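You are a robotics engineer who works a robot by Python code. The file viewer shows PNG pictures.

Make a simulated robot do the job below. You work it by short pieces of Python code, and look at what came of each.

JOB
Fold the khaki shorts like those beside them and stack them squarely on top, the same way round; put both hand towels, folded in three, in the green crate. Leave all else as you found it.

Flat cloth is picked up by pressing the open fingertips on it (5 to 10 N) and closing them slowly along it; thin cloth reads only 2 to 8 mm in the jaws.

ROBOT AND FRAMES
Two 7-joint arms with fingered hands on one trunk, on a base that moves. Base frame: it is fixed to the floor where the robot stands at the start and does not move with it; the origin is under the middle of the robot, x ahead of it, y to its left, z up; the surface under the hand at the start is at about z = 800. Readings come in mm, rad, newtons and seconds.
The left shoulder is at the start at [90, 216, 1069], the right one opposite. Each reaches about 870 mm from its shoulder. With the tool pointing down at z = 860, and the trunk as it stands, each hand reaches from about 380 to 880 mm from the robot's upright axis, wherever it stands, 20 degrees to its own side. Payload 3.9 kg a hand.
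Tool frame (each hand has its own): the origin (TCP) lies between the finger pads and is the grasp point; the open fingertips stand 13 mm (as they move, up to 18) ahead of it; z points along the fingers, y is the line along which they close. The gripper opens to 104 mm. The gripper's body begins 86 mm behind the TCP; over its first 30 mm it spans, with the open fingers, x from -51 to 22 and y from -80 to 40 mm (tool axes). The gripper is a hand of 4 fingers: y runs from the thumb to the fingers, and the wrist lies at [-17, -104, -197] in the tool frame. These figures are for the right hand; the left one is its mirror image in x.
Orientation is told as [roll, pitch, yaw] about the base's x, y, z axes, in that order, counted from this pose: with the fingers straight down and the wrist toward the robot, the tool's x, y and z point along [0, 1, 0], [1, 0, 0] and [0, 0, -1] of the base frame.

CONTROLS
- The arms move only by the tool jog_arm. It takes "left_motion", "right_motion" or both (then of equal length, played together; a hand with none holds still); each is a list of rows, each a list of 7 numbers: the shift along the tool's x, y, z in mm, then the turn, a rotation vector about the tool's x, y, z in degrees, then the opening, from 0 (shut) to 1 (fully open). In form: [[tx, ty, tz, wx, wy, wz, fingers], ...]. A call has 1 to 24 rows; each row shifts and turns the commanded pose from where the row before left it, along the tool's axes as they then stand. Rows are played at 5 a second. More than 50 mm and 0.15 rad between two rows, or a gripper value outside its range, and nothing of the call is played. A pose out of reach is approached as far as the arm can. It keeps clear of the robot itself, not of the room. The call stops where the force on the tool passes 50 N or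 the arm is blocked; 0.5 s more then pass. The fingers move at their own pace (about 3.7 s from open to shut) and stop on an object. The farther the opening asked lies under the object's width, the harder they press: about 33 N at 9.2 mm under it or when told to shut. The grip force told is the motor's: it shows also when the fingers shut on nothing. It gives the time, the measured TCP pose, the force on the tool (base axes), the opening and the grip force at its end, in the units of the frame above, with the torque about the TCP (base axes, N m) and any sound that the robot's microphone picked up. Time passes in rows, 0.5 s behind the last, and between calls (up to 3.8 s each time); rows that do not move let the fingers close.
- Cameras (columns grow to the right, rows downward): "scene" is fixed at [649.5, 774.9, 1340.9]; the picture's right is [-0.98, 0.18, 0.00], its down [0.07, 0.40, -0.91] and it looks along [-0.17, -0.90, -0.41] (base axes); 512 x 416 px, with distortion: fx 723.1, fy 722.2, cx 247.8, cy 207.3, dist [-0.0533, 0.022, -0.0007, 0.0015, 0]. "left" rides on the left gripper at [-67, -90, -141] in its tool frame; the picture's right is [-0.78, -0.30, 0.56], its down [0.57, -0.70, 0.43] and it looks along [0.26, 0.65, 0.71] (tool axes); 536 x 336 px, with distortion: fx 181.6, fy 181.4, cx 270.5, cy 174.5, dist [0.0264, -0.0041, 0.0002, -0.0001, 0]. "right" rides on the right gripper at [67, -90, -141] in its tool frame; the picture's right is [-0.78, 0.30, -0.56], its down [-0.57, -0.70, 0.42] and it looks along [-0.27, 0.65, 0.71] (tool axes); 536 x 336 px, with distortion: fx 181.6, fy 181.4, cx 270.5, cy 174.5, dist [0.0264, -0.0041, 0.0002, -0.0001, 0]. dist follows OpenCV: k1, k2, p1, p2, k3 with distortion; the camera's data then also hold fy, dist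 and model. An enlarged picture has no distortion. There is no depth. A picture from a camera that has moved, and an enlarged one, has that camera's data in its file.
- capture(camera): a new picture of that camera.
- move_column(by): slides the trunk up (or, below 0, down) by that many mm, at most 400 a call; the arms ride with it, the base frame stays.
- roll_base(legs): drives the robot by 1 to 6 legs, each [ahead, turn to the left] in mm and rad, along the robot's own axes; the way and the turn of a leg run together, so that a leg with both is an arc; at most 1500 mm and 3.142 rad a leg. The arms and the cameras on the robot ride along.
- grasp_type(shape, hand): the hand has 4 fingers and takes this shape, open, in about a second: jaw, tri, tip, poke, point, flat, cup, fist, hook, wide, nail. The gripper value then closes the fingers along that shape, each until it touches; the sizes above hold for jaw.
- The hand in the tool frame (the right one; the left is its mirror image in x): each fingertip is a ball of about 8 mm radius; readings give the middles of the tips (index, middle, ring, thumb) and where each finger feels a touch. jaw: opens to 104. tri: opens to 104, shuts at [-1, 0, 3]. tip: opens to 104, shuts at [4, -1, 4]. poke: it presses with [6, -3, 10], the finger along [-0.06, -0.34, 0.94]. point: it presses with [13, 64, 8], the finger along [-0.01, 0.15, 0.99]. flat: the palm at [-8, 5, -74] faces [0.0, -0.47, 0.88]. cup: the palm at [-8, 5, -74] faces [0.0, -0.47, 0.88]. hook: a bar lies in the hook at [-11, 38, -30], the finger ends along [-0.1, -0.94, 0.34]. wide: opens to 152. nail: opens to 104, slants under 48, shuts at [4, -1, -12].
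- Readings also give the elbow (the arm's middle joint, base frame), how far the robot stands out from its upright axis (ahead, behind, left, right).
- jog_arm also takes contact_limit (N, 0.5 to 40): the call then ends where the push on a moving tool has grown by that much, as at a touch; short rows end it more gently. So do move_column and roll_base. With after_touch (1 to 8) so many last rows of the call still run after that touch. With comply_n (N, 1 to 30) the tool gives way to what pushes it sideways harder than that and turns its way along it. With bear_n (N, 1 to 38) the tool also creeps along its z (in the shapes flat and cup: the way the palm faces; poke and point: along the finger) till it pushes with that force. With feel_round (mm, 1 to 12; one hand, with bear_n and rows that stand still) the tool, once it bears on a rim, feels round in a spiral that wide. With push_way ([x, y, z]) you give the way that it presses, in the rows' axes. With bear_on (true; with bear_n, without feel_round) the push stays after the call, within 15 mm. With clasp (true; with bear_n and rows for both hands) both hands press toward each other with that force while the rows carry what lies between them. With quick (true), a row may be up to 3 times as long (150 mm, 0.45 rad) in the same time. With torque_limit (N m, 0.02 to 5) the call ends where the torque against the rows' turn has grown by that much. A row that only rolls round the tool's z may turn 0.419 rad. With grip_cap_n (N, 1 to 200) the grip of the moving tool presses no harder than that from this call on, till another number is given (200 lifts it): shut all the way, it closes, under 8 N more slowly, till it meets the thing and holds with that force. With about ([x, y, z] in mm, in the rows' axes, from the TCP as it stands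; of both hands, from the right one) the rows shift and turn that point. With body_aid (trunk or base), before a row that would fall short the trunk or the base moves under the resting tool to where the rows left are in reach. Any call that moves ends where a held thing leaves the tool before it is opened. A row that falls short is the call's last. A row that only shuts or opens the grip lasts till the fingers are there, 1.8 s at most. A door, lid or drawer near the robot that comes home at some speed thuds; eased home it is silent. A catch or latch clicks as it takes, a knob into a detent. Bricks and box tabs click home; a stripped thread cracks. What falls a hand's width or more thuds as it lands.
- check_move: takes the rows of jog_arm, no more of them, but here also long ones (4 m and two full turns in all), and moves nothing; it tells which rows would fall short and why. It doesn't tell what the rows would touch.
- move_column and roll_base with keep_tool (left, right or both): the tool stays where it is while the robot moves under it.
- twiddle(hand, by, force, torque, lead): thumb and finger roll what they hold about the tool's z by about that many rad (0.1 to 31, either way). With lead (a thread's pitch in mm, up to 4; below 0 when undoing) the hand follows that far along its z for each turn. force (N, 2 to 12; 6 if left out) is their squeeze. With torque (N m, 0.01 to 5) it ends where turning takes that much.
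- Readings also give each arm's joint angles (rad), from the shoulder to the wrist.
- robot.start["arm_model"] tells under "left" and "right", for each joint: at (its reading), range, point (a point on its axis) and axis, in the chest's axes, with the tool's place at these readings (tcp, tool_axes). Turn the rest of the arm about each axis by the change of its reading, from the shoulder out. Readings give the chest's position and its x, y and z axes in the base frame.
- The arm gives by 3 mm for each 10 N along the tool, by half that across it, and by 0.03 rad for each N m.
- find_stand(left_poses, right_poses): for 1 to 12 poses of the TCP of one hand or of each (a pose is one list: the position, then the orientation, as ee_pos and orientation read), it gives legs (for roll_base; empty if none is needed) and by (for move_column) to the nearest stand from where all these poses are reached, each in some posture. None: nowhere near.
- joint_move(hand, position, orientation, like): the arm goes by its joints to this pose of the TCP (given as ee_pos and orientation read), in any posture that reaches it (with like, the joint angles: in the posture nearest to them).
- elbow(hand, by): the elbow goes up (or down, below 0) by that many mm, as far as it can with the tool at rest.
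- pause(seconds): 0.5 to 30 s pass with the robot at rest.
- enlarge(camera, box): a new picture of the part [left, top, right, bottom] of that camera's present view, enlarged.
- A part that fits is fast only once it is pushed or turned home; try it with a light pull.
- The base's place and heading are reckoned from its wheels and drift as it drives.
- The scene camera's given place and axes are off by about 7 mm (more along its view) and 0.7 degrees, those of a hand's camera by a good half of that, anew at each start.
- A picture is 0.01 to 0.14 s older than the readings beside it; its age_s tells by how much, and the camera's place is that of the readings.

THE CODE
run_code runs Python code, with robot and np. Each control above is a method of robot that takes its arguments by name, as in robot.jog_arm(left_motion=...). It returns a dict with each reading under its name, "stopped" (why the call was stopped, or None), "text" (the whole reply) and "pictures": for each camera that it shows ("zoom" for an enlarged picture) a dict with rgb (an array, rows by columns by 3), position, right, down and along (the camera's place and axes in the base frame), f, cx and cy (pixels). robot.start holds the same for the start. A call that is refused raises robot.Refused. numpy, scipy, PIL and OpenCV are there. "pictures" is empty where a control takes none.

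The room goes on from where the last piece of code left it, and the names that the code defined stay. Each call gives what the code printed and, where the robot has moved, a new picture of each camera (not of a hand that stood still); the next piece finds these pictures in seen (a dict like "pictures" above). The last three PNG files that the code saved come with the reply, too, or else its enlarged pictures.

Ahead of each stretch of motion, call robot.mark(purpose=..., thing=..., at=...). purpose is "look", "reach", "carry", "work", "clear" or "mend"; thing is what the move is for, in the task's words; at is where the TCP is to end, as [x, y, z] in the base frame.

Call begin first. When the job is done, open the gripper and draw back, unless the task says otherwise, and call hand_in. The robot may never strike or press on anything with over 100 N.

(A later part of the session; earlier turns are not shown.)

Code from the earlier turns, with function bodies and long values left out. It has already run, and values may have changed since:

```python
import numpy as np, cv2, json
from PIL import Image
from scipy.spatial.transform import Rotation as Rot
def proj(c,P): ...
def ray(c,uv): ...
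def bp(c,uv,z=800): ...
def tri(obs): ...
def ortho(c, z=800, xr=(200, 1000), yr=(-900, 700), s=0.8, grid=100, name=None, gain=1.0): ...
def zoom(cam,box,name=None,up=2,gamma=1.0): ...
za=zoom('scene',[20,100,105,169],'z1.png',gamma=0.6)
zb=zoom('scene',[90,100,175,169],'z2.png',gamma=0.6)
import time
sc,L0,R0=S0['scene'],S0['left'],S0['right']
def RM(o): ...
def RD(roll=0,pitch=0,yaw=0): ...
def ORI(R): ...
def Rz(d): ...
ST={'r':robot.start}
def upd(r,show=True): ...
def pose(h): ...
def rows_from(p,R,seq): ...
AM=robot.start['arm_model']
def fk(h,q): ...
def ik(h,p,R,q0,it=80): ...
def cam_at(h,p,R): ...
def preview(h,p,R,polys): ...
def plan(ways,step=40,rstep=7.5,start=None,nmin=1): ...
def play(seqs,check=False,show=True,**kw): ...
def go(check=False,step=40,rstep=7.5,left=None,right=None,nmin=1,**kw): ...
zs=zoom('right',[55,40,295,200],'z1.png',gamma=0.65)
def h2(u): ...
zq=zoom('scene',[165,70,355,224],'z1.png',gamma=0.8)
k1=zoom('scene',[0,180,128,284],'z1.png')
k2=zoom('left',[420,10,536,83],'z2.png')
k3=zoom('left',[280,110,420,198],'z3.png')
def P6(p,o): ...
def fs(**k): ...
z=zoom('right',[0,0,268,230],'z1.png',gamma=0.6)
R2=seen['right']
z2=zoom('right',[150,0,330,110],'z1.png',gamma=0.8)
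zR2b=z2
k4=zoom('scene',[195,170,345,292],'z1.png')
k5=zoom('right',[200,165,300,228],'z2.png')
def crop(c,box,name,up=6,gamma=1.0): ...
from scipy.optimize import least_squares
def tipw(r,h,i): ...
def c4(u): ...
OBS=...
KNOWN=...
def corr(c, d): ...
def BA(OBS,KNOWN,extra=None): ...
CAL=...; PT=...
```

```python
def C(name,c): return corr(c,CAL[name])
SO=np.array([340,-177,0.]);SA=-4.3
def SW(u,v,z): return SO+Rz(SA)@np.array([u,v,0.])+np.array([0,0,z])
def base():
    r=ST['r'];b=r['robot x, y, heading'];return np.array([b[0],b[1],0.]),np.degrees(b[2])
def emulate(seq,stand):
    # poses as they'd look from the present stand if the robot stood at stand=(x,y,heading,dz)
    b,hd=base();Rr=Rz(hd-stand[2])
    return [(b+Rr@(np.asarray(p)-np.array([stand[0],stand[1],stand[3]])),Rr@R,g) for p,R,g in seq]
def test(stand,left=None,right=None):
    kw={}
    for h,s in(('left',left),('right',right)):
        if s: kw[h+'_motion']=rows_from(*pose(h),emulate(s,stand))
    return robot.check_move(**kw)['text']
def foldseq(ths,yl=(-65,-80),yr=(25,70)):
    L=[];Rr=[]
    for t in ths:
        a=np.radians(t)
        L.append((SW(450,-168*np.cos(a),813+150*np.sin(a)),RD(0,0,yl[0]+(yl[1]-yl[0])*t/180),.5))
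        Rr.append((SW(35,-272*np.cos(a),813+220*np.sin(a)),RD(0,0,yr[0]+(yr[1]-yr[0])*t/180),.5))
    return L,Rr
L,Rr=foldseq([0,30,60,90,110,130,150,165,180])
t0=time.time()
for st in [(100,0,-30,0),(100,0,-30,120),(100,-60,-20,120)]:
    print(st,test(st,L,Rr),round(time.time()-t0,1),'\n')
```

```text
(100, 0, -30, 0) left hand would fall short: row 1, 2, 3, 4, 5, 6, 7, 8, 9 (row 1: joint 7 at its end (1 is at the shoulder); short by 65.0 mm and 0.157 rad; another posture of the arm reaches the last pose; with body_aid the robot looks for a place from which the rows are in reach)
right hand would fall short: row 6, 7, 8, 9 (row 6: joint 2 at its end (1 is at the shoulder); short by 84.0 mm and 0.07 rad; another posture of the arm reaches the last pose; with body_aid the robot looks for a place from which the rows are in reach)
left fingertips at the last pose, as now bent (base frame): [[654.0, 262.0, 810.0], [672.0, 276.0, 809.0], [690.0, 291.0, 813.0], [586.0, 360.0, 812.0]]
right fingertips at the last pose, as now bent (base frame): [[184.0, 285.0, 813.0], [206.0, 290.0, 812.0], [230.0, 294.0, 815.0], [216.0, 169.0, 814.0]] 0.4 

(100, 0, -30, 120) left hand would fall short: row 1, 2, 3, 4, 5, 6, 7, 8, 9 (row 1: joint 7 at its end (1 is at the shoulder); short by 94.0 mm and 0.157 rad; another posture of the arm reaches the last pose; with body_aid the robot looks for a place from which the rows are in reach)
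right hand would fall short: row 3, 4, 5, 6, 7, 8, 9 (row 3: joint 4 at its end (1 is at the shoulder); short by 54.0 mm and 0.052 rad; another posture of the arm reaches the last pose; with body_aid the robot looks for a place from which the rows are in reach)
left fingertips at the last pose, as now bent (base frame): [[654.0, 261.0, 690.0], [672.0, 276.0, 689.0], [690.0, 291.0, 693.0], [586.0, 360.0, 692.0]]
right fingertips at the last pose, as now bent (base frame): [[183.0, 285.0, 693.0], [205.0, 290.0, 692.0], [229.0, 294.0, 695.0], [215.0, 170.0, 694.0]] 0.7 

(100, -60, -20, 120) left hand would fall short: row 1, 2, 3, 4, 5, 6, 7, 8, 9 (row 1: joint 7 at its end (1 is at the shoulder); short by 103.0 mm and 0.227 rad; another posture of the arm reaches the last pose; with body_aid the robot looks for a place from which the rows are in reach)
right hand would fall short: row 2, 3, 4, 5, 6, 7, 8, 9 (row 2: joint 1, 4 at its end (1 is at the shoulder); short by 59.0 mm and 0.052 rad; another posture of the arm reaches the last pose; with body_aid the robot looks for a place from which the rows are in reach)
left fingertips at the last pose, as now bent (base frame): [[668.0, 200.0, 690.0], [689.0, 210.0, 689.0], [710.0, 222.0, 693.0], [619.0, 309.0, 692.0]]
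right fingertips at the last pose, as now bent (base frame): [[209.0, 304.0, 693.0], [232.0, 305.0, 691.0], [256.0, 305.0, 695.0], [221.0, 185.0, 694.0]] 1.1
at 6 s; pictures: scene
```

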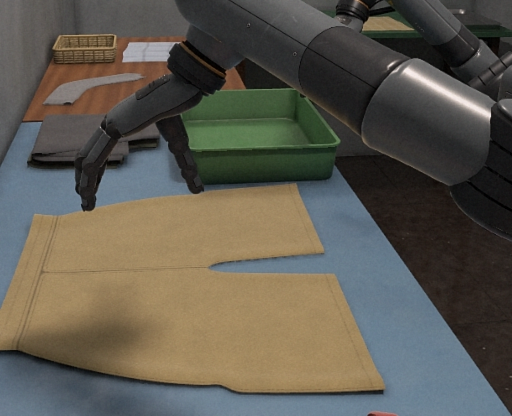

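```python
AX={h:np.array(AM[h]['axis'])/np.linalg.norm(AM[h]['axis'],axis=1,keepdims=True) for h in AM}
PTS={h:np.array(AM[h]['point']) for h in AM};AT={h:np.array(AM[h]['at']) for h in AM};RG={h:np.array(AM[h]['range']) for h in AM}
def skew(a):return np.array([[0,-a[2],a[1]],[a[2],0,-a[0]],[-a[1],a[0],0]])
KK={h:[(skew(a),skew(a)@skew(a)) for a in AX[h]] for h in AM}
TA={}
for h in AM:
    u,_,vt=np.linalg.svd(np.array(AM[h]['tool_axes']).T);TA[h]=u@vt
I3=np.eye(3)
def fk(h,q):
    R=I3;t=np.zeros(3);pts=np.empty((7,3));axs=np.empty((7,3));d=q-AT[h];s=np.sin(d);c=1-np.cos(d)
    for i in range(7):
        p=PTS[h][i];pts[i]=R@p+t;axs[i]=R@AX[h][i]
        R=R@(I3+s[i]*KK[h][i][0]+c[i]*KK[h][i][1]);t=pts[i]-R@p
    return R@np.array(AM[h]['tcp'])+t,R@TA[h],pts,axs
def rv(M):
    v=np.array([M[2,1]-M[1,2],M[0,2]-M[2,0],M[1,0]-M[0,1]])/2;s=np.linalg.norm(v);a=np.arctan2(s,(np.trace(M)-1)/2)
    return v*(a/s if s>1e-9 else 1)
def ik(h,p,R,q0,it=60,null=0.05):
    q=np.array(q0,float);rg=RG[h];mid=rg.mean(1);half=(rg[:,1]-rg[:,0])/2
    for k in range(it):
        P,Q,pts,axs=fk(h,q)
        e=np.r_[(p-P)/300,rv(R@Q.T)]
        if np.linalg.norm(e)<2e-3 and k>12:break
        J=np.vstack([np.cross(axs,P-pts).T/300,axs.T]);free=np.ones(7,bool)
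        g=-null*((q-mid)/half)**5*4*(k<it-12)
        for _ in range(3):
            Jf=J*free;A=Jf.T@np.linalg.inv(Jf@Jf.T+0.002*np.eye(6))
            dq=A@e+(g*free-A@(Jf@g))
            v=((q+dq<rg[:,0]+.03)&(dq<0))|((q+dq>rg[:,1]-.03)&(dq>0))
            if not (v&free).any():break
            free&=~v
        dq*=min(1,0.3/max(abs(dq).max(),1e-9));q=np.clip(q+dq,rg[:,0]+.02,rg[:,1]-.02)
    return q,np.linalg.norm(e[:3])*300+np.degrees(np.linalg.norm(e[3:]))*3
def tochest(p,R,stand):
    Q=Rz(-stand[2]);return Q@(np.asarray(p)-np.array([stand[0]+4,stand[1],1047.5+stand[3]])),Q@R
def spheres(h,q):
    P,Q,pts,_=fk(h,q);m=1 if h=='right' else -1
    S=[(pts[1]+(pts[3]-pts[1])*t,62) for t in np.linspace(0,1,5)]+[(pts[3]+(pts[5]-pts[3])*t,50) for t in np.linspace(.2,1,5)]
    S+=[(pts[6],45),(P+Q@np.array([-15*m,-45,-120]),45),(P+Q@np.array([-13*m,-5,-75]),48),(P+Q@np.array([-10*m,0,-25]),38),(P+Q@np.array([67*m,-90,-141]),25)]
    return np.array([s[0] for s in S]),np.array([s[1] for s in S])
def chestgap(S,r):
    d=S[4:]-np.clip(S[4:],[-60,-70,-250],[20,70,60]);return (np.linalg.norm(d,axis=1)-r[4:]-95).min()
QN={'left':np.array([.3,.9,.6,1.4,1.3,-1.1,.5]),'right':np.array([.3,.9,.6,1.4,1.3,-1.1,.5])}
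def evalseq(stand,seqs,q0=None,verbose=False):
    qs={h:(q0 or QN)[h].copy() for h in seqs};out=[]
    for i in range(len(next(iter(seqs.values())))):
        row={};S={}
        for h in seqs:
            qs[h],e=ik(h,*tochest(*seqs[h][i][:2],stand),qs[h]);S[h]=spheres(h,qs[h])
            row[h]=(e,np.minimum(qs[h]-RG[h][:,0],RG[h][:,1]-qs[h]).min(),chestgap(*S[h]),qs[h].copy())
        if len(seqs)==2:
            row['gap']=(np.linalg.norm(S['left'][0][:,None]-S['right'][0][None],axis=2)-S['left'][1][:,None]-S['right'][1][None]).min()
        out.append(row)
        if verbose:print(i,{h:(round(v[0]),round(v[1],2),round(v[2]),np.round(v[3],1).tolist()) for h,v in row.items() if h!='gap'},round(row.get('gap',0)))
    return out
print(np.round(fk('left',QN['left'])[0]),np.round(fk('right',QN['right'])[0]),np.round(np.degrees(ORI(fk('left',QN['left'])[1]))),np.round(np.degrees(ORI(fk('right',QN['right'])[1]))))
t0=time.time();o=evalseq((100,0,-30,0),{'left':L,'right':Rr},verbose=True);print(time.time()-t0)
```

```text
[615. 600. -84.] [ 615. -600.  -84.] [-59.  -9.  38.] [ 59.  -9. -38.]
0 {'left': (0, np.float64(0.62), 214, [1.2, 0.2, -0.6, 0.8, 0.9, -1.1, -0.0]), 'right': (0, np.float64(0.17), 249, [-0.1, 1.0, 0.1, 2.3, 1.4, -1.4, -0.3])} 284
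1 {'left': (0, np.float64(0.75), 232, [1.3, 0.3, -0.6, 1.0, 1.0, -1.2, -0.0]), 'right': (0, np.float64(0.14), 252, [0.1, 1.3, 0.3, 2.4, 1.8, -1.4, -0.2])} 275
2 {'left': (0, np.float64(0.65), 254, [1.2, 0.6, -0.6, 1.2, 1.1, -1.4, -0.0]), 'right': (0, np.float64(0.14), 183, [-0.0, 2.0, 0.6, 2.4, 2.5, -1.0, -0.3])} 261
3 {'left': (0, np.float64(0.61), 276, [1.1, 0.8, -0.6, 1.4, 1.3, -1.4, -0.1]), 'right': (0, np.float64(0.14), 111, [-0.5, 2.3, 1.3, 2.4, 2.5, -0.8, -0.1])} 234
4 {'left': (0, np.float64(0.65), 286, [1.1, 1.0, -0.6, 1.5, 1.4, -1.4, -0.1]), 'right': (82, np.float64(0.14), 91, [-0.5, 2.3, 1.4, 2.4, 2.7, -0.8, -0.2])} 202
5 {'left': (0, np.float64(0.71), 292, [0.9, 1.1, -0.5, 1.6, 1.5, -1.3, -0.2]), 'right': (170, np.float64(0.02), 85, [-0.5, 2.3, 1.4, 2.4, 2.8, -0.8, -0.4])} 185
6 {'left': (0, np.float64(0.78), 293, [0.8, 1.2, -0.5, 1.6, 1.6, -1.2, -0.3]), 'right': (259, np.float64(0.02), 87, [-0.5, 2.3, 1.4, 2.4, 2.8, -0.8, -0.5])} 190
7 {'left': (0, np.float64(0.83), 292, [0.7, 1.2, -0.5, 1.6, 1.6, -1.2, -0.4]), 'right': (320, np.float64(0.02), 90, [-0.5, 2.3, 1.4, 2.4, 2.8, -0.8, -0.7])} 193
8 {'left': (0, np.float64(0.88), 289, [0.7, 1.2, -0.5, 1.6, 1.6, -1.1, -0.5]), 'right': (370, np.float64(0.02), 93, [-0.5, 2.3, 1.4, 2.4, 2.8, -0.8, -0.7])} 197
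0.3044459819793701
at 6 s; pictures: none, as the robot has not moved
```

```python
import itertools
def foldseq(ths,un=35,yl=(-65,-80),yr=(25,70),hn=200,vn=272):
    L=[];Rr=[]
    for t in ths:
        a=np.radians(t)
        L.append((SW(450,-168*np.cos(a),813+145*np.sin(a)),RD(0,0,yl[0]+(yl[1]-yl[0])*t/180),.5))
        Rr.append((SW(un,-vn*np.cos(a),813+hn*np.sin(a)),RD(0,0,yr[0]+(yr[1]-yr[0])*t/180),.5))
    return L,Rr
res=[];t0=time.time()
Q0={'left':QN['left'],'right':np.array([.6,.8,-.5,1.9,1.2,-1.3,0])}
for un in (35,100):
  L,Rr=foldseq([0,45,90,120,150,180],un=un,yl=(-50,-70),yr=(10,50))
  for st in itertools.product((0,50,100),(-100,0,100),(-45,-30,-15),(0,150)):
    o=evalseq(st,{'left':L,'right':Rr},Q0)
    res.append((un,st,[round(r['left'][0]) for r in o],[round(r['right'][0]) for r in o],[round(r['gap']) for r in o],round(min(r['right'][2] for r in o))))
res.sort(key=lambda r:sum(r[2])+sum(r[3])+sum(max(0,10-g) for g in r[4]))
for r in res[:25]:print(r)
print(time.time()-t0)
```

```text
(35, (50, 0, -45, 150), [0, 0, 0, 0, 0, 0], [0, 0, 0, 0, 0, 0], [268, 254, 184, 77, 62, 95], 44)
(35, (100, 100, -45, 0), [0, 0, 0, 0, 0, 0], [0, 0, 0, 0, 0, 0], [268, 254, 237, 153, 76, 82], 17)
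(100, (0, 0, -45, 0), [0, 0, 0, 0, 0, 0], [0, 0, 0, 0, 0, 0], [211, 195, 173, 104, 26, 35], 152)
(100, (50, -100, -30, 150), [0, 0, 0, 0, 0, 0], [0, 0, 0, 0, 0, 0], [211, 195, 153, 57, 33, 61], 111)
(100, (50, 0, -45, 0), [0, 0, 0, 0, 0, 0], [0, 0, 0, 0, 0, 0], [211, 195, 173, 94, 18, 35], 108)
(100, (50, 0, -45, 150), [0, 0, 0, 0, 0, 0], [0, 0, 0, 0, 0, 0], [211, 195, 173, 96, 69, 102], 108)
(100, (100, 0, -45, 150), [0, 0, 0, 0, 0, 0], [0, 0, 0, 0, 0, 0], [211, 195, 173, 85, 74, 111], 58)
(100, (100, 0, -30, 0), [0, 0, 0, 0, 0, 0], [0, 0, 0, 0, 0, 0], [211, 195, 173, 129, 41, 61], 70)
(100, (100, 100, -45, 0), [0, 0, 0, 0, 0, 0], [0, 0, 0, 0, 0, 0], [211, 195, 173, 169, 79, 87], 78)
(100, (50, 0, -30, 0), [4, 0, 0, 0, 0, 0], [0, 0, 0, 0, 0, 0], [209, 195, 173, 136, 57, 72], 120)
(35, (0, 0, -45, 0), [0, 0, 0, 0, 0, 0], [0, 0, 0, 0, 0, 0], [268, 254, 188, 81, -1, 17], 94)
(100, (100, 0, -45, 0), [0, 0, 0, 0, 0, 0], [0, 0, 0, 0, 0, 0], [211, 195, 173, 85, -7, 27], 58)
(35, (50, 100, -45, 0), [20, 0, 0, 0, 0, 0], [0, 0, 0, 0, 0, 0], [261, 254, 237, 157, 64, 78], 62)
(100, (50, 100, -45, 0), [20, 0, 0, 0, 0, 0], [0, 0, 0, 0, 0, 0], [205, 195, 173, 169, 86, 99], 125)
(35, (50, 0, -30, 0), [4, 0, 0, 0, 0, 0], [0, 0, 18, 0, 0, 0], [266, 254, 223, 115, 25, 52], 55)
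(100, (50, -100, -30, 0), [0, 0, 0, 0, 0, 0], [0, 0, 0, 0, 0, 0], [211, 195, 168, 70, -13, 11], 112)
(35, (0, -100, -30, 150), [24, 0, 0, 0, 0, 0], [0, 0, 0, 0, 0, 0], [254, 254, 144, 51, 37, 56], 97)
(35, (0, 0, -45, 150), [24, 0, 0, 0, 0, 0], [0, 0, 0, 0, 0, 0], [257, 254, 181, 81, 72, 105], 94)
(100, (0, -100, -30, 150), [24, 0, 0, 0, 0, 0], [0, 0, 0, 0, 0, 0], [199, 195, 159, 74, 54, 55], 121)
(100, (0, 0, -45, 150), [24, 0, 0, 0, 0, 0], [0, 0, 0, 0, 0, 0], [201, 195, 173, 105, 92, 115], 123)
(35, (100, 0, -45, 0), [0, 0, 0, 0, 0, 0], [0, 0, 0, 0, 0, 0], [268, 254, 188, 66, -14, 8], -6)
(100, (0, -100, -30, 0), [0, 0, 0, 0, 0, 0], [0, 0, 0, 0, 0, 0], [211, 195, 146, 72, -11, 0], 157)
(35, (50, 0, -45, 0), [0, 0, 0, 0, 0, 0], [0, 0, 0, 0, 0, 0], [268, 254, 194, 76, -23, 18], 44)
(100, (50, 0, -30, 150), [37, 0, 0, 0, 0, 0], [0, 0, 0, 0, 0, 0], [200, 195, 173, 142, 114, 143], 120)
(100, (100, 0, -30, 150), [1, 0, 0, 0, 0, 0], [0, 0, 46, 0, 0, 0], [211, 195, 135, 130, 109, 149], 70)
15.567399978637695
at 6 s; pictures: none, as the robot has not moved
```

```python
st=(52,-20,-40,90)
L,Rr=foldseq([0,30,60,90,120,150,180],un=45,yl=(-60,-75),yr=(15,55))
o=evalseq(st,{'left':L,'right':Rr},Q0,verbose=True)
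def toworld(p,stand): return Rz(stand[2])@p+np.array([stand[0]+4,stand[1],1047.5+stand[3]])
pre=(SW(430,-150,900),RD(0,0,-60))
qg,e=ik('left',*tochest(*pre,st),o[0]['left'][3]);print(qg.round(2),e)
qa=np.array(ST['r']['left_joint angles'])
for t in np.linspace(0,1,11):
    q=qa+(qg-qa)*t;P,Q,pts,_=fk('left',q);print(np.round(toworld(P,st)),np.round(toworld(pts[5],st)),np.round(toworld(pts[3],st)))
```

```text
0 {'left': (0, np.float64(0.82), 228, [1.0, 0.4, -0.6, 0.9, 0.8, -1.0, 0.0]), 'right': (0, np.float64(0.41), 242, [0.4, 0.9, -0.6, 2.1, 1.0, -1.1, -0.1])} 270
1 {'left': (0, np.float64(0.89), 246, [1.0, 0.6, -0.6, 1.1, 0.9, -1.1, 0.0]), 'right': (0, np.float64(0.26), 259, [0.5, 1.0, -0.5, 2.2, 1.2, -1.2, -0.0])} 262
2 {'left': (0, np.float64(0.77), 265, [0.9, 0.8, -0.5, 1.3, 1.0, -1.2, -0.0]), 'right': (0, np.float64(0.12), 199, [0.8, 1.0, -0.6, 2.4, 1.3, -1.3, 0.2])} 247
3 {'left': (0, np.float64(0.74), 280, [0.8, 1.0, -0.4, 1.5, 1.2, -1.3, -0.1]), 'right': (0, np.float64(0.09), 127, [1.0, 0.6, -0.8, 2.4, 1.2, -1.4, 0.5])} 186
4 {'left': (0, np.float64(0.8), 286, [0.6, 1.2, -0.3, 1.6, 1.4, -1.2, -0.2]), 'right': (0, np.float64(0.22), 63, [1.3, 0.4, -1.1, 2.3, 1.0, -1.3, 0.7])} 68
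5 {'left': (0, np.float64(0.88), 284, [0.4, 1.2, -0.2, 1.6, 1.5, -1.1, -0.4]), 'right': (0, np.float64(0.46), 57, [1.4, 0.1, -1.4, 2.1, 0.9, -1.1, 0.8])} 28
6 {'left': (0, np.float64(0.94), 275, [0.3, 1.1, -0.2, 1.5, 1.5, -1.1, -0.6]), 'right': (0, np.float64(0.36), 66, [1.3, -0.0, -1.6, 1.8, 0.8, -0.9, 0.7])} 67
[ 0.94  0.59 -0.56  1.22  0.84 -1.17  0.16] 0.010295472717200492
[ 543. -412. 1111.] [ 475. -334. 1309.] [ 529.   -4. 1236.]
[ 468. -467. 1132.] [ 481. -331. 1309.] [ 534.   -6. 1215.]
[ 421. -504. 1195.] [ 496. -328. 1309.] [ 537.   -7. 1195.]
[ 425. -524. 1279.] [ 517. -323. 1307.] [ 539.   -8. 1174.]
[ 486. -527. 1348.] [ 545. -318. 1300.] [ 540.   -7. 1152.]
[ 589. -516. 1373.] [ 578. -311. 1286.] [ 539.   -5. 1131.]
[ 702. -493. 1338.] [ 613. -303. 1263.] [ 538.   -2. 1110.]
[ 792. -463. 1248.] [ 647. -294. 1232.] [ 535.    2. 1088.]
[ 833. -429. 1125.] [ 678. -284. 1193.] [ 531.    7. 1067.]
[ 818. -394. 1000.] [ 702. -272. 1147.] [ 526.   13. 1047.]
[ 758. -359.  900.] [ 720. -260. 1096.] [ 519.   20. 1027.]
at 6 s; pictures: none, as the robot has not moved
```

```python
robot.mark(purpose='reach',thing='right side of the khaki shorts',at=[758,-359,900])
r=upd(robot.move_column(by=90))
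r=upd(robot.roll_base(legs=[[60,-0.70]]))
print(r['text'])
```

```text
t 7.3 stopped: None
  left [625.7, 12.2, 1109.9] [0.3, 0.5, 0.0] F [0.7, -0.1, -0.2] w 103.7 gf 0.1
  right [236.3, -519.6, 1072.4] [-0.2, 0.0, 40.1] F [-0.2, -0.1, 0.3] w 103.7 gf 0.1
t 9.7 stopped: None
  left [552.1, -399.8, 1111.1] [0.3, 0.5, -38.5] F [0.5, -0.2, -0.2] w 103.7 gf 0.1
  right [-83.9, -572.5, 1074.0] [-0.2, 0.0, 1.5] F [0.0, -0.1, 0.1] w 103.7 gf 0.0
time: 9.7
left_ee_pos: [552.1, -399.8, 1111.1]
left_orientation: [0.005, 0.008, -0.672]
left_force: [0.5, -0.2, -0.2]
left_moment: [0.01, 0.06, -0.01]
left_gripper_width: 103.7
left_grip_force: 0.1
left_shape: jaw
left_fingertips: [[-12.0, 58.8, 2.6], [10.7, 60.6, 4.2], [34.9, 60.0, -1.1], [0.2, -60.4, 0.6]]
left_joint angles: [1.682, 0.812, -1.107, 1.377, -1.892, 1.477, -2.227]
left_elbow: [529.0, 8.2, 1236.0]
right_ee_pos: [-83.9, -572.5, 1074.0]
right_orientation: [-0.004, 0.0, 0.026]
right_force: [0.0, -0.1, 0.1]
right_moment: [0.0, 0.02, 0.01]
right_gripper_width: 103.7
right_grip_force: 0.0
right_shape: jaw
right_fingertips: [[11.9, 59.5, 2.8], [-10.7, 60.8, 3.7], [-34.8, 60.3, 0.1], [-0.4, -59.9, 0.8]]
right_joint angles: [-0.796, 0.997, 1.461, 2.098, 2.091, -1.819, -0.653]
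right_elbow: [-300.9, -327.1, 1067.1]
trunk travel left (down, up): [-590.0, 350.0]
robot x, y, heading: [59.4, -19.1, -0.677]
stands out: [700.0, 240.0, 390.0, 640.0]
chest position: [56.0, -19.7, 1137.8]
chest axes: [[0.7817, -0.6237, 0.0], [0.6237, 0.7817, -0.0003], [0.0002, 0.0002, 1.0]]
at 10 s; pictures: scene, right, left
```

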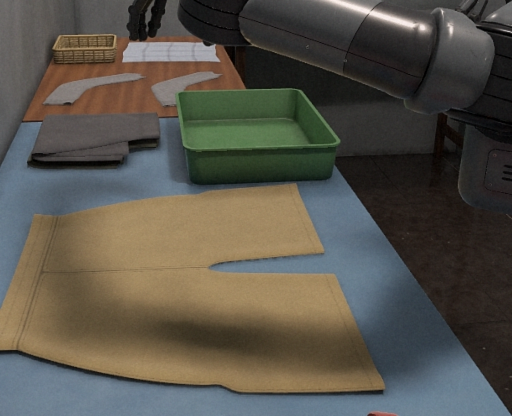

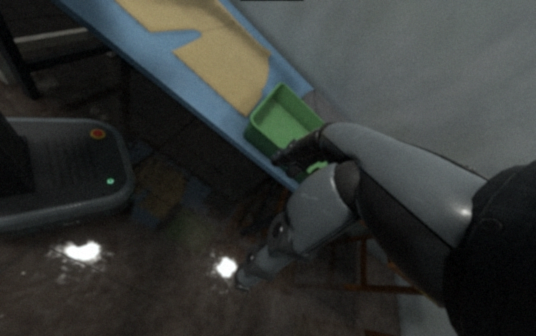

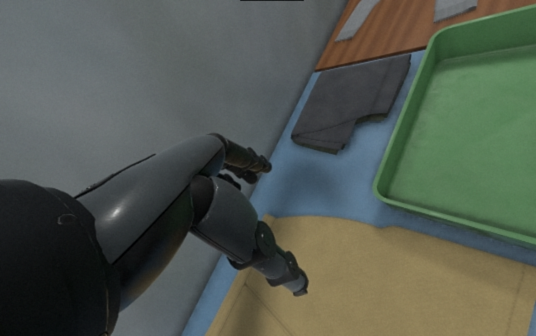

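```python
L1=seen['left'];R3=seen['right'];sc2=seen['scene']
zl=zoom('left',[270,0,536,280],None)
a=ortho(C('left',zl),z=885,xr=(200,620),yr=(-1000,-450),s=1.2,grid=50)
zq2=zoom('scene',[165,70,355,224],None)
b=ortho(C('scene',zq2),z=885,xr=(200,620),yr=(-1000,-450),s=1.2,grid=50)
Image.fromarray(np.hstack([a,b])).save('o1.png')
ortho(C('left',L1),z=807,xr=(250,950),yr=(-1050,-100),s=1.1,grid=50,name='o2.png',gain=1.2)
zr=zoom('right',[0,0,536,336],'z1.png',gamma=0.5)
print(bp(C('scene',sc2),[(470,208)],950))
```

```text
[[194.2 -35.3 950. ]]
at 10 s; pictures: o1.png, o2.png, z1.png
```

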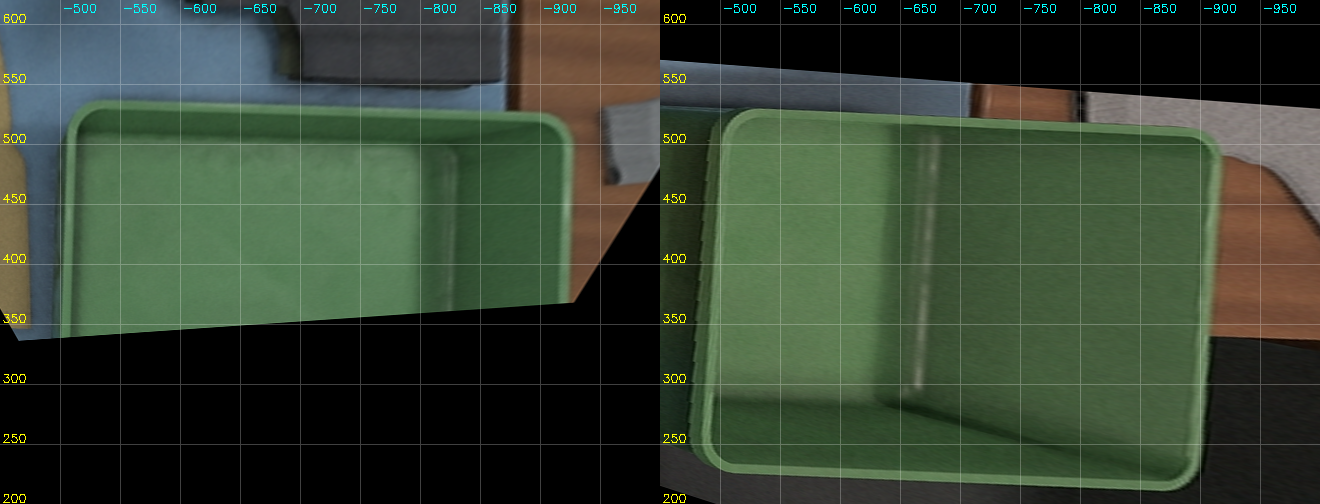

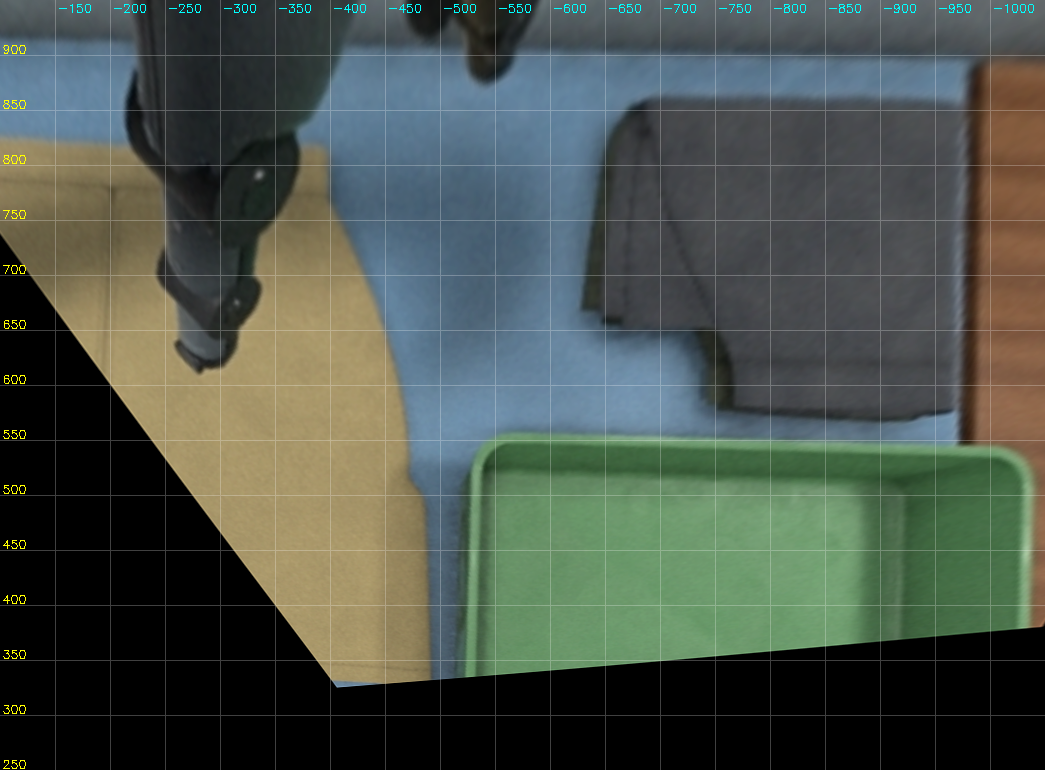

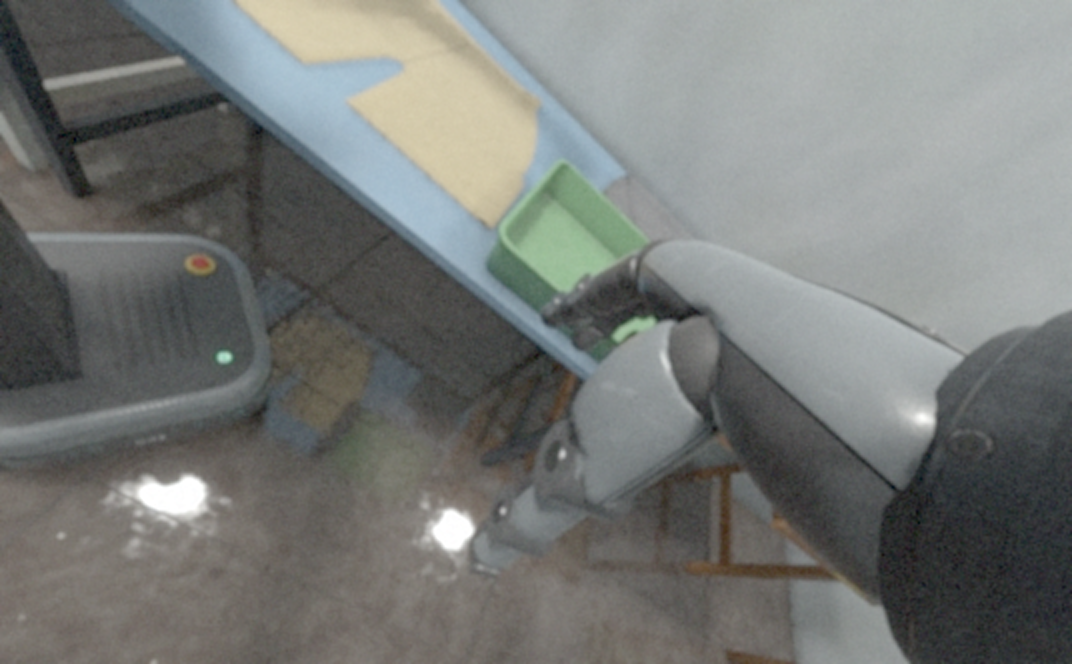

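```python
def stand():
    r=ST['r'];b=r['robot x, y, heading'];return (b[0],b[1],np.degrees(b[2]),r['chest position'][2]-1047.5)
def chestT():
    r=ST['r'];return np.array(r['chest position']),np.array(r['chest axes']).T
def ikw(h,p,R,q0=None):
    c,A=chestT();return ik(h,A.T@(np.asarray(p)-c),A.T@R,ST['r'][h+'_joint angles'] if q0 is None else q0)
print('right leg',bp(C('right',zr),[h2((488,462))],0),'left leg',bp(C('right',zr),[h2((80,195))],0))
pre=(np.array([735,-345,930.]),RD(0,0,-68))
qg,e=ikw('left',*pre,qg);print(qg.round(2),e)
robot.mark(purpose='reach',thing='waist corner of the khaki shorts',at=pre[0].tolist())
try:
    r=upd(robot.joint_move(hand='left',position=pre[0].tolist(),orientation=ORI(pre[1]).tolist(),like=qg.tolist()))
    print(r['left_joint angles'])
except robot.Refused as e: print('refused',e)
```

```text
right leg [[ 317.4 -943.9    0. ]] left leg [[339.1 414.4   0. ]]
[ 0.96  0.65 -0.57  1.33  0.98 -1.23  0.07] 0.012759228542440474
t 14.0 stopped: None
  left [734.9, -345.1, 929.7] [-0.2, -0.1, -68.2] F [0.0, -0.6, 0.0] w 103.7 gf 0.1
  right [-83.9, -572.8, 1073.9] [-0.2, 0.0, 1.5] F [0.2, -0.1, -0.1] w 103.7 gf 0.0
[0.949, 0.641, -0.55, 1.33, 0.972, -1.236, 0.054]
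at 14 s; pictures: scene, left
```

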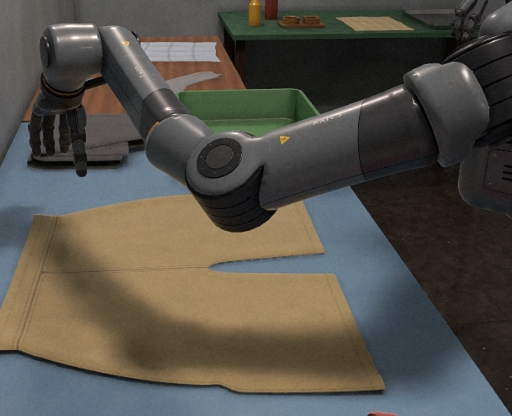

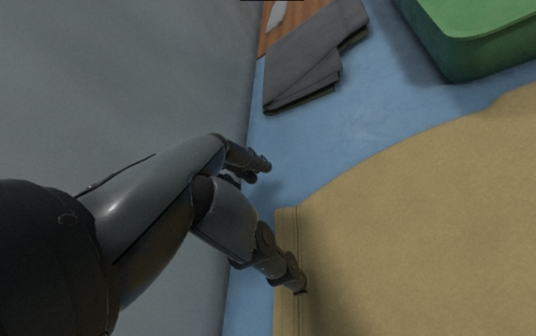

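```python
L2=seen['left']
zl2=zoom('left',[230,160,370,248],'z1.png',gamma=0.8)
ortho(C('left',L2),z=812,xr=(650,930),yr=(-520,-240),s=3,grid=20,name='o1.png',gain=1.3)
L,Rr=foldseq([0,22,45,68,90,112,135,158,180],un=30,yl=(-75,-80),yr=(15,55),vn=262)
print(np.round([a[0] for a in L]).tolist());print(np.round([a[0] for a in Rr]).tolist())
preR=[((100,-540,1040),RD(0,0,5),.8),((340,-440,930),RD(0,0,15),.6)]
preL=[(pre[0],pre[1],.8),((770,-372,870),RD(0,0,-75),.6)]
print(robot.check_move(left_motion=rows_from(*pose('left'),preL+L),right_motion=rows_from(*pose('right'),preR+Rr))['text'])
```

```text
[[776.0, -378.0, 813.0], [777.0, -366.0, 867.0], [780.0, -329.0, 916.0], [784.0, -273.0, 947.0], [789.0, -211.0, 958.0], [793.0, -148.0, 947.0], [798.0, -92.0, 916.0], [800.0, -55.0, 867.0], [801.0, -43.0, 813.0]]
[[350.0, -441.0, 813.0], [352.0, -421.0, 888.0], [356.0, -364.0, 954.0], [363.0, -277.0, 998.0], [370.0, -179.0, 1013.0], [377.0, -81.0, 998.0], [384.0, 5.0, 954.0], [388.0, 63.0, 888.0], [390.0, 82.0, 813.0]]
right hand would fall short: row 3, 7, 8, 9, 10, 11 (row 3: joint 1, 2 at its end (1 is at the shoulder); short by 19.0 mm and 0.0 rad; another posture of the arm reaches the last pose; with body_aid the robot looks for a place from which the rows are in reach)
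left fingertips at the last pose, as now bent (base frame): [[799.0, -103.0, 811.0], [822.0, -100.0, 810.0], [846.0, -96.0, 814.0], [790.0, 16.0, 813.0]]
right fingertips at the last pose, as now bent (base frame): [[413.0, 137.0, 810.0], [433.0, 125.0, 809.0], [452.0, 111.0, 813.0], [355.0, 33.0, 812.0]]
at 14 s; pictures: scene, z1.png, o1.png
```

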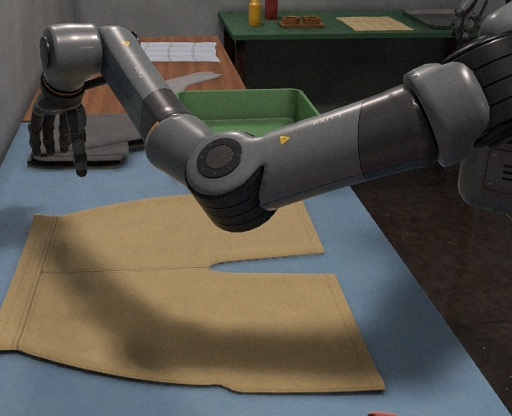

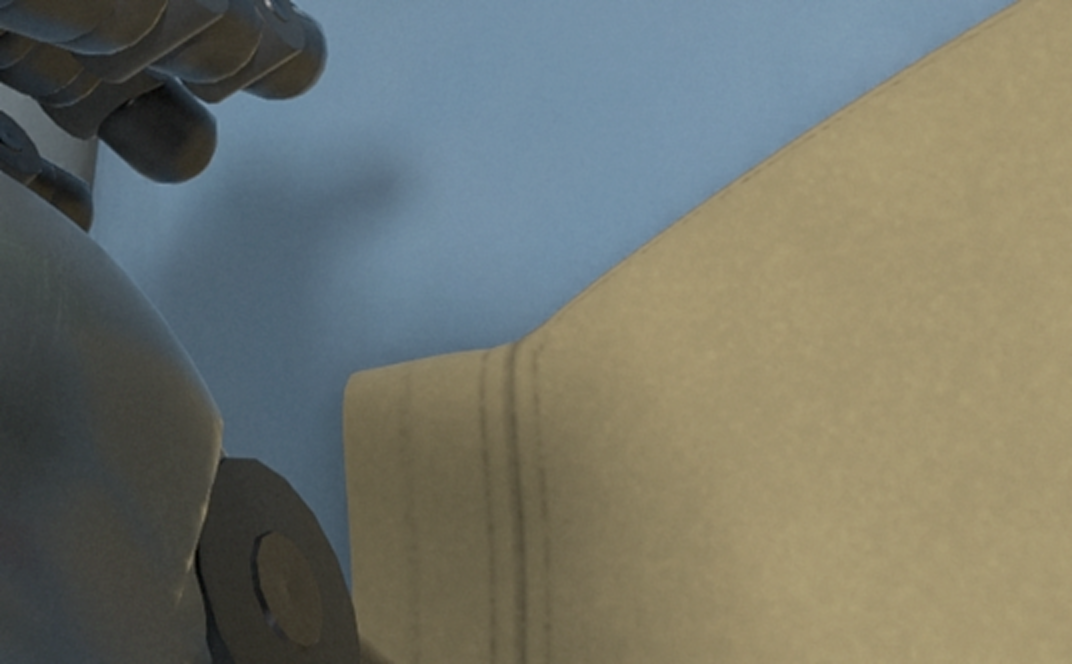

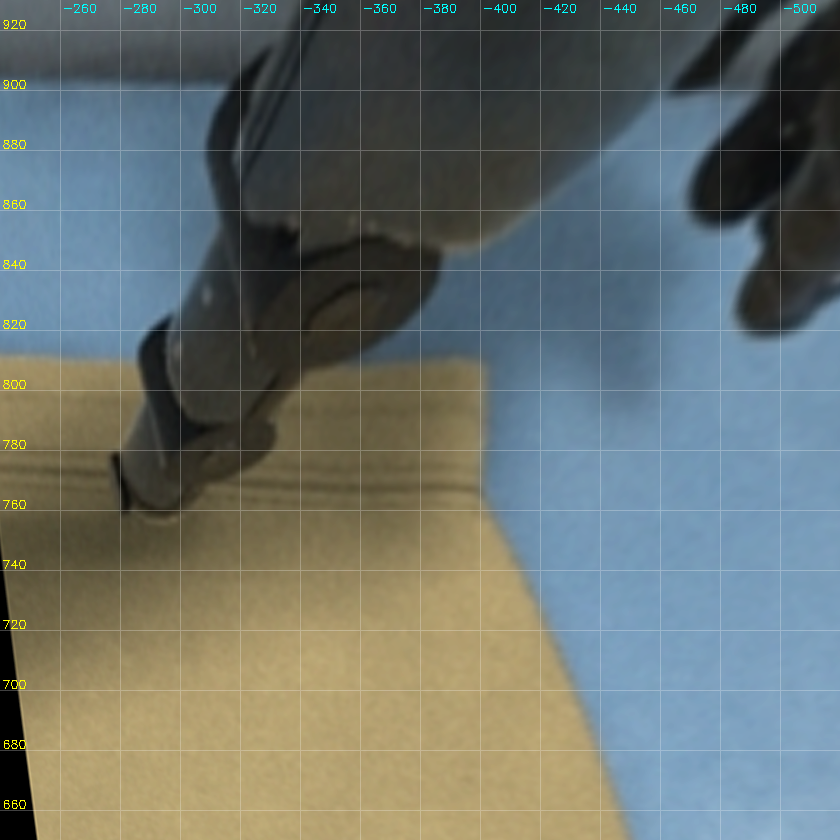

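```python
preR=(np.array([335,-430,940.]),RD(0,0,15))
qg,e=ikw('right',*preR,np.array([.7,.8,-.8,2.1,.9,-1.1,0]));print(qg.round(2),e)
def jpath(h,qg):
    qa=np.array(ST['r'][h+'_joint angles']);c,A=chestT()
    for t in np.linspace(0,1,9):
        q=qa+(qg-qa)*t;P,Q,pts,_=fk(h,q);print(np.round(c+A@P),np.round(c+A@pts[5]),np.round(c+A@pts[3]))
jpath('right',qg)
```

```text
[ 0.43  1.22 -0.39  2.37  1.32 -1.17  0.12] 0.09243068600179133
[ -84. -572. 1074.] [-188. -592. 1271.] [-301. -327. 1068.]
[ -21. -584. 1041.] [-129. -615. 1234.] [-281. -357. 1048.]
[  45. -585. 1015.] [ -64. -625. 1206.] [-257. -386. 1033.]
[ 110. -576.  996.] [   3. -621. 1187.] [-231. -413. 1025.]
[ 172. -557.  982.] [  67. -606. 1173.] [-204. -438. 1022.]
[ 227. -530.  971.] [ 124. -580. 1163.] [-177. -460. 1024.]
[ 273. -499.  961.] [ 173. -547. 1155.] [-150. -479. 1031.]
[ 309. -464.  951.] [ 211. -511. 1146.] [-126. -496. 1042.]
[ 335. -430.  940.] [ 239. -473. 1137.] [-103. -509. 1057.]
at 14 s; pictures: none, as the robot has not moved
```

```python
c_,A_=chestT()
qg,e=ik('right',A_.T@(preR[0]-c_),A_.T@preR[1],np.array([.9,.6,-.9,2.3,.8,-1.1,0.2]),null=0);print(qg.round(2),e)
jpath('right',qg)
robot.mark(purpose='reach',thing='hem corner of the khaki shorts',at=preR[0].tolist())
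r=upd(robot.joint_move(hand='right',position=preR[0].tolist(),orientation=ORI(preR[1]).tolist(),like=qg.tolist()))
print(r['right_joint angles'])
print(robot.check_move(left_motion=rows_from(*pose('left'),L),right_motion=rows_from(*pose('right'),Rr))['text'])
```

```text
[ 0.9   0.6  -1.12  2.3   0.55 -1.1   0.71] 353.7754430044686
[ -84. -572. 1074.] [-188. -592. 1271.] [-301. -327. 1068.]
[ -21. -592. 1009.] [-135. -625. 1198.] [-272. -352. 1022.]
[  66. -593.  960.] [ -54. -639. 1142.] [-232. -379.  984.]
[ 168. -573.  930.] [  46. -628. 1109.] [-182. -405.  956.]
[ 272. -527.  922.] [ 148. -588. 1098.] [-126. -429.  942.]
[ 364. -456.  930.] [ 238. -519. 1103.] [ -66. -449.  940.]
[ 432. -364.  945.] [ 302. -428. 1115.] [  -7. -463.  950.]
[ 467. -260.  956.] [ 333. -327. 1121.] [  49. -471.  972.]
[ 467. -159.  951.] [ 331. -233. 1112.] [ 100. -473. 1004.]
t 17.3 stopped: None
  left [735.0, -345.1, 929.7] [-0.1, -0.1, -68.2] F [0.2, -0.3, -0.2] w 103.7 gf 0.1
  right [335.4, -429.8, 939.5] [0.2, 0.0, 15.0] F [-0.3, -0.1, 0.1] w 103.7 gf 0.1
[0.415, 1.187, -0.372, 2.372, 1.306, -1.196, 0.108]
every row is in reach
left fingertips at the last pose, as now bent (base frame): [[799.0, -103.0, 811.0], [822.0, -100.0, 810.0], [845.0, -96.0, 814.0], [790.0, 16.0, 813.0]]
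right fingertips at the last pose, as now bent (base frame): [[413.0, 137.0, 809.0], [433.0, 124.0, 808.0], [452.0, 111.0, 812.0], [355.0, 32.0, 811.0]]
at 17 s; pictures: scene, right
```

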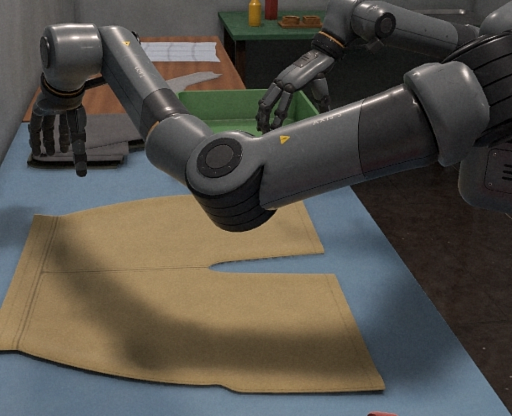

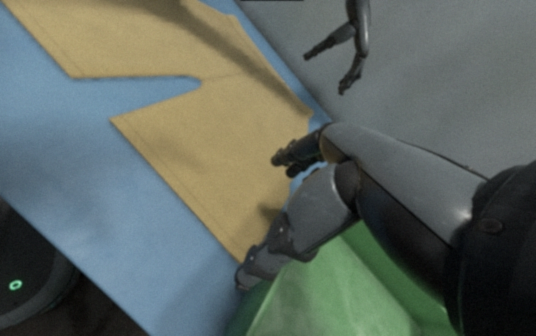

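```python
R4=seen['right']
a=ortho(C('right',R4),z=806,xr=(240,560),yr=(-560,-100),s=2,grid=20,name='o1.png',gain=1.3)
ortho(C('right',R4),z=880,xr=(240,560),yr=(-660,-400),s=2,grid=20,name='o2.png',gain=1.3)
ortho(C('right',R4),z=807,xr=(240,900),yr=(-560,240),s=1.2,grid=50,name='o3.png',gain=1.3)
```

```text
at 17 s; pictures: o1.png, o2.png, o3.png
```

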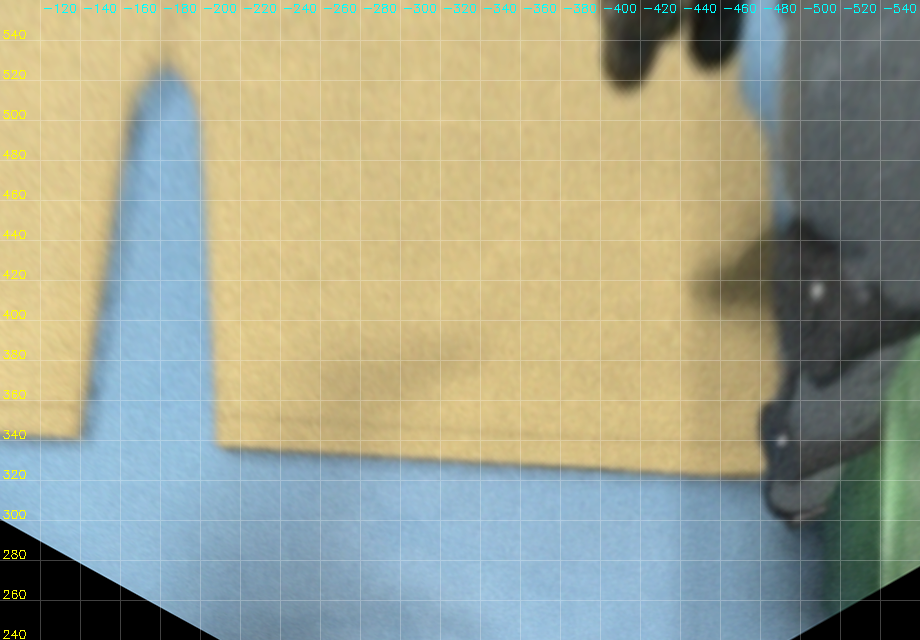

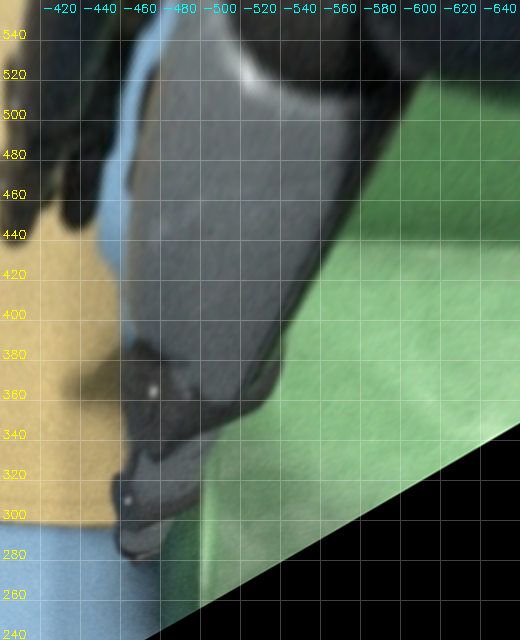

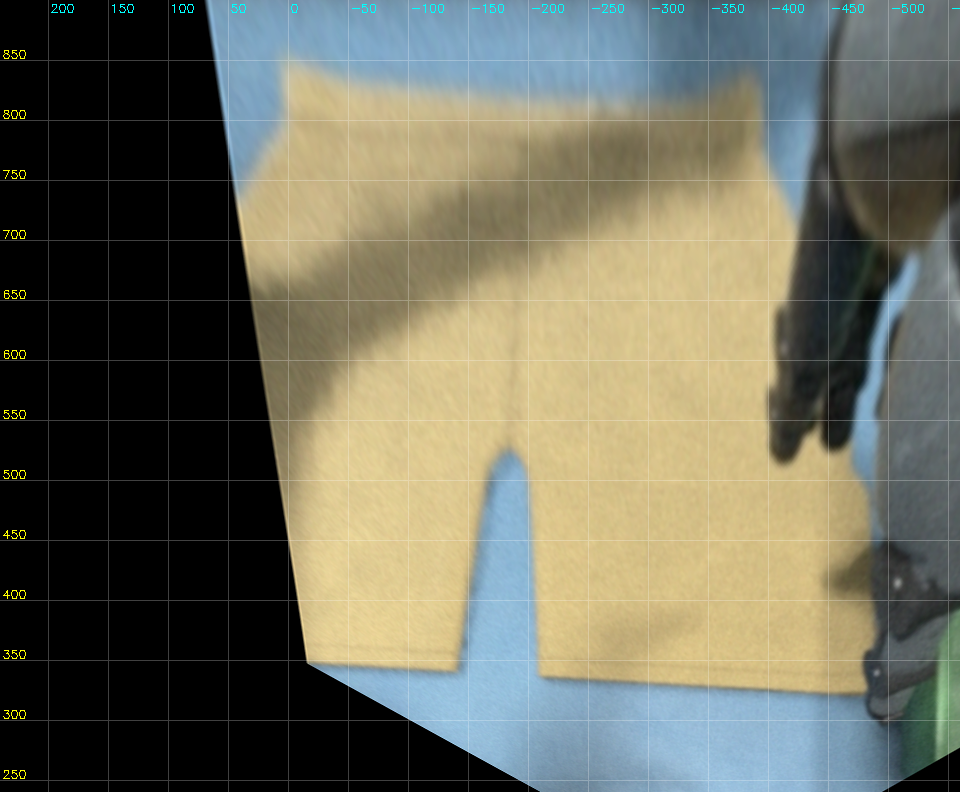

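```python
robot.mark(purpose='reach',thing='waist and hem corners of the khaki shorts',at=[775,-383,820])
r=go(left=[((772,-380,885),RD(0,0,-75),.55),((775,-383,840),RD(0,0,-75),.5)],right=[((343,-442,890),RD(0,0,15),.55),((344,-443,840),RD(0,0,15),.5)],step=12,nmin=10)
print(r['left_fingertips'],r['right_fingertips'])
```

```text
t 20.0 stopped: None
  left [774.7, -382.7, 839.9] [0.2, 0.1, -74.8] F [0.3, -0.3, 0.1] w 51.9 gf 0.1
  right [343.5, -443.8, 839.9] [-0.2, 0.2, 14.9] F [-0.1, -0.1, 0.6] w 51.5 gf 0.0
[[-9.8, 34.0, 4.6], [11.3, 33.4, 4.0], [32.4, 34.9, -0.1], [0.4, -35.1, 3.1]] [[10.2, 33.3, 4.7], [-11.0, 34.1, 3.6], [-32.1, 34.0, 0.5], [-0.9, -34.7, 2.9]]
at 20 s; pictures: scene, right, left
```

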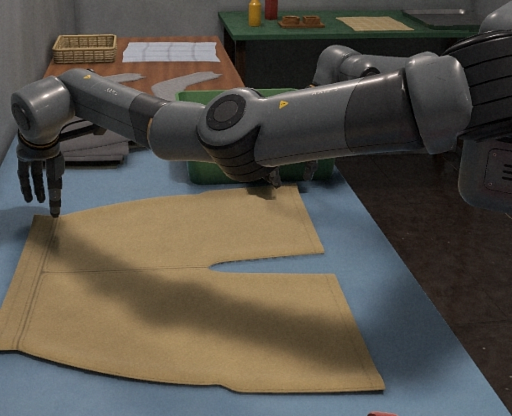

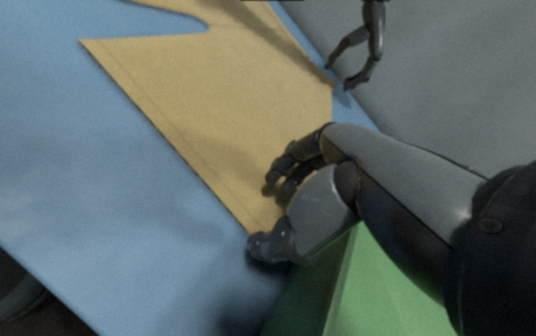

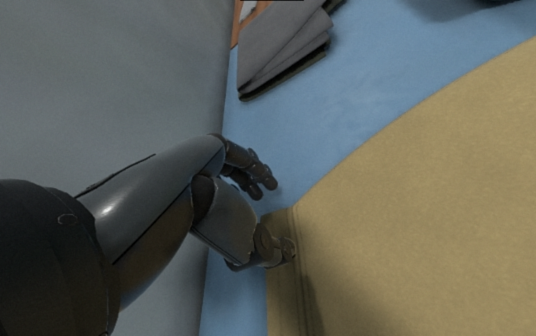

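```python
def still(n,g): return [[0,0,0,0,0,0,g]]*n
r=upd(robot.jog_arm(left_motion=[[0,0,6,0,0,0,.5]]*3,right_motion=[[0,0,6,0,0,0,.5]]*3,contact_limit=5))
r=upd(robot.jog_arm(left_motion=still(6,.5),right_motion=still(6,.5),bear_n=6))
print(r['text'])
zoom('left',[215,140,355,290],'z1.png',gamma=0.7);zoom('right',[200,140,340,290],'z2.png',gamma=0.7);zoom('scene',[0,170,100,250],'z3.png',gamma=0.7);
```

```text
t 21.2 stopped: None
  left [775.2, -383.4, 822.6] [0.2, 0.1, -74.8] F [0.5, -0.3, 0.3] w 51.9 gf 0.0
  right [343.1, -443.6, 822.2] [-0.2, 0.1, 14.9] F [-0.1, -0.3, 0.3] w 51.5 gf 0.0
t 22.9 stopped: None
  left [775.1, -382.1, 812.4] [0.4, 0.2, -74.8] F [1.1, -0.7, 5.3] w 52.3 gf 0.0
  right [344.2, -443.7, 815.4] [-0.5, -0.4, 14.9] F [-0.5, -0.5, 5.3] w 51.5 gf 0.1
time: 22.9
left_ee_pos: [775.1, -382.1, 812.4]
left_orientation: [0.007, 0.003, -1.305]
left_force: [1.1, -0.7, 5.3]
left_mean force: [0.62, -0.46, 1.91]
left_moment: [0.27, 0.1, -0.05]
left_gripper_width: 52.3
left_grip_force: 0.0
left_shape: jaw
left_fingertips: [[-9.8, 34.0, 4.6], [11.3, 33.4, 4.0], [32.4, 34.9, -0.1], [0.5, -35.0, 2.5]]
left_joint angles: [1.187, 0.332, -0.62, 0.475, 1.162, -0.927, -0.51]
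left_elbow: [489.9, -62.8, 1066.0]
right_ee_pos: [344.2, -443.7, 815.4]
right_orientation: [-0.009, -0.007, 0.26]
right_force: [-0.5, -0.5, 5.3]
right_mean force: [0.03, -0.42, 2.62]
right_moment: [0.0, -0.13, 0.01]
right_gripper_width: 51.5
right_grip_force: 0.1
right_shape: jaw
right_fingertips: [[9.3, 33.5, 3.6], [-11.2, 33.0, 4.3], [-32.1, 34.0, 0.5], [-0.9, -34.7, 2.9]]
right_joint angles: [0.295, 1.068, -0.592, 2.206, 1.04, -0.993, -0.019]
right_elbow: [-105.0, -484.0, 1001.0]
left joints allow a turn about the tool's z of: [0.0, -1.396]
right joints allow a turn about the tool's z of: [1.745, -3.316]
trunk travel left (down, up): [-590.0, 350.0]
robot x, y, heading: [59.3, -19.0, -0.677]
stands out: [860.0, 240.0, 310.0, 540.0]
chest position: [55.0, -19.5, 1138.3]
chest axes: [[0.7817, -0.6236, 0.0011], [0.6236, 0.7817, 0.0001], [-0.0009, 0.0006, 1.0]]
at 23 s; pictures: scene, right, left, z1.png, z2.png, z3.png
```

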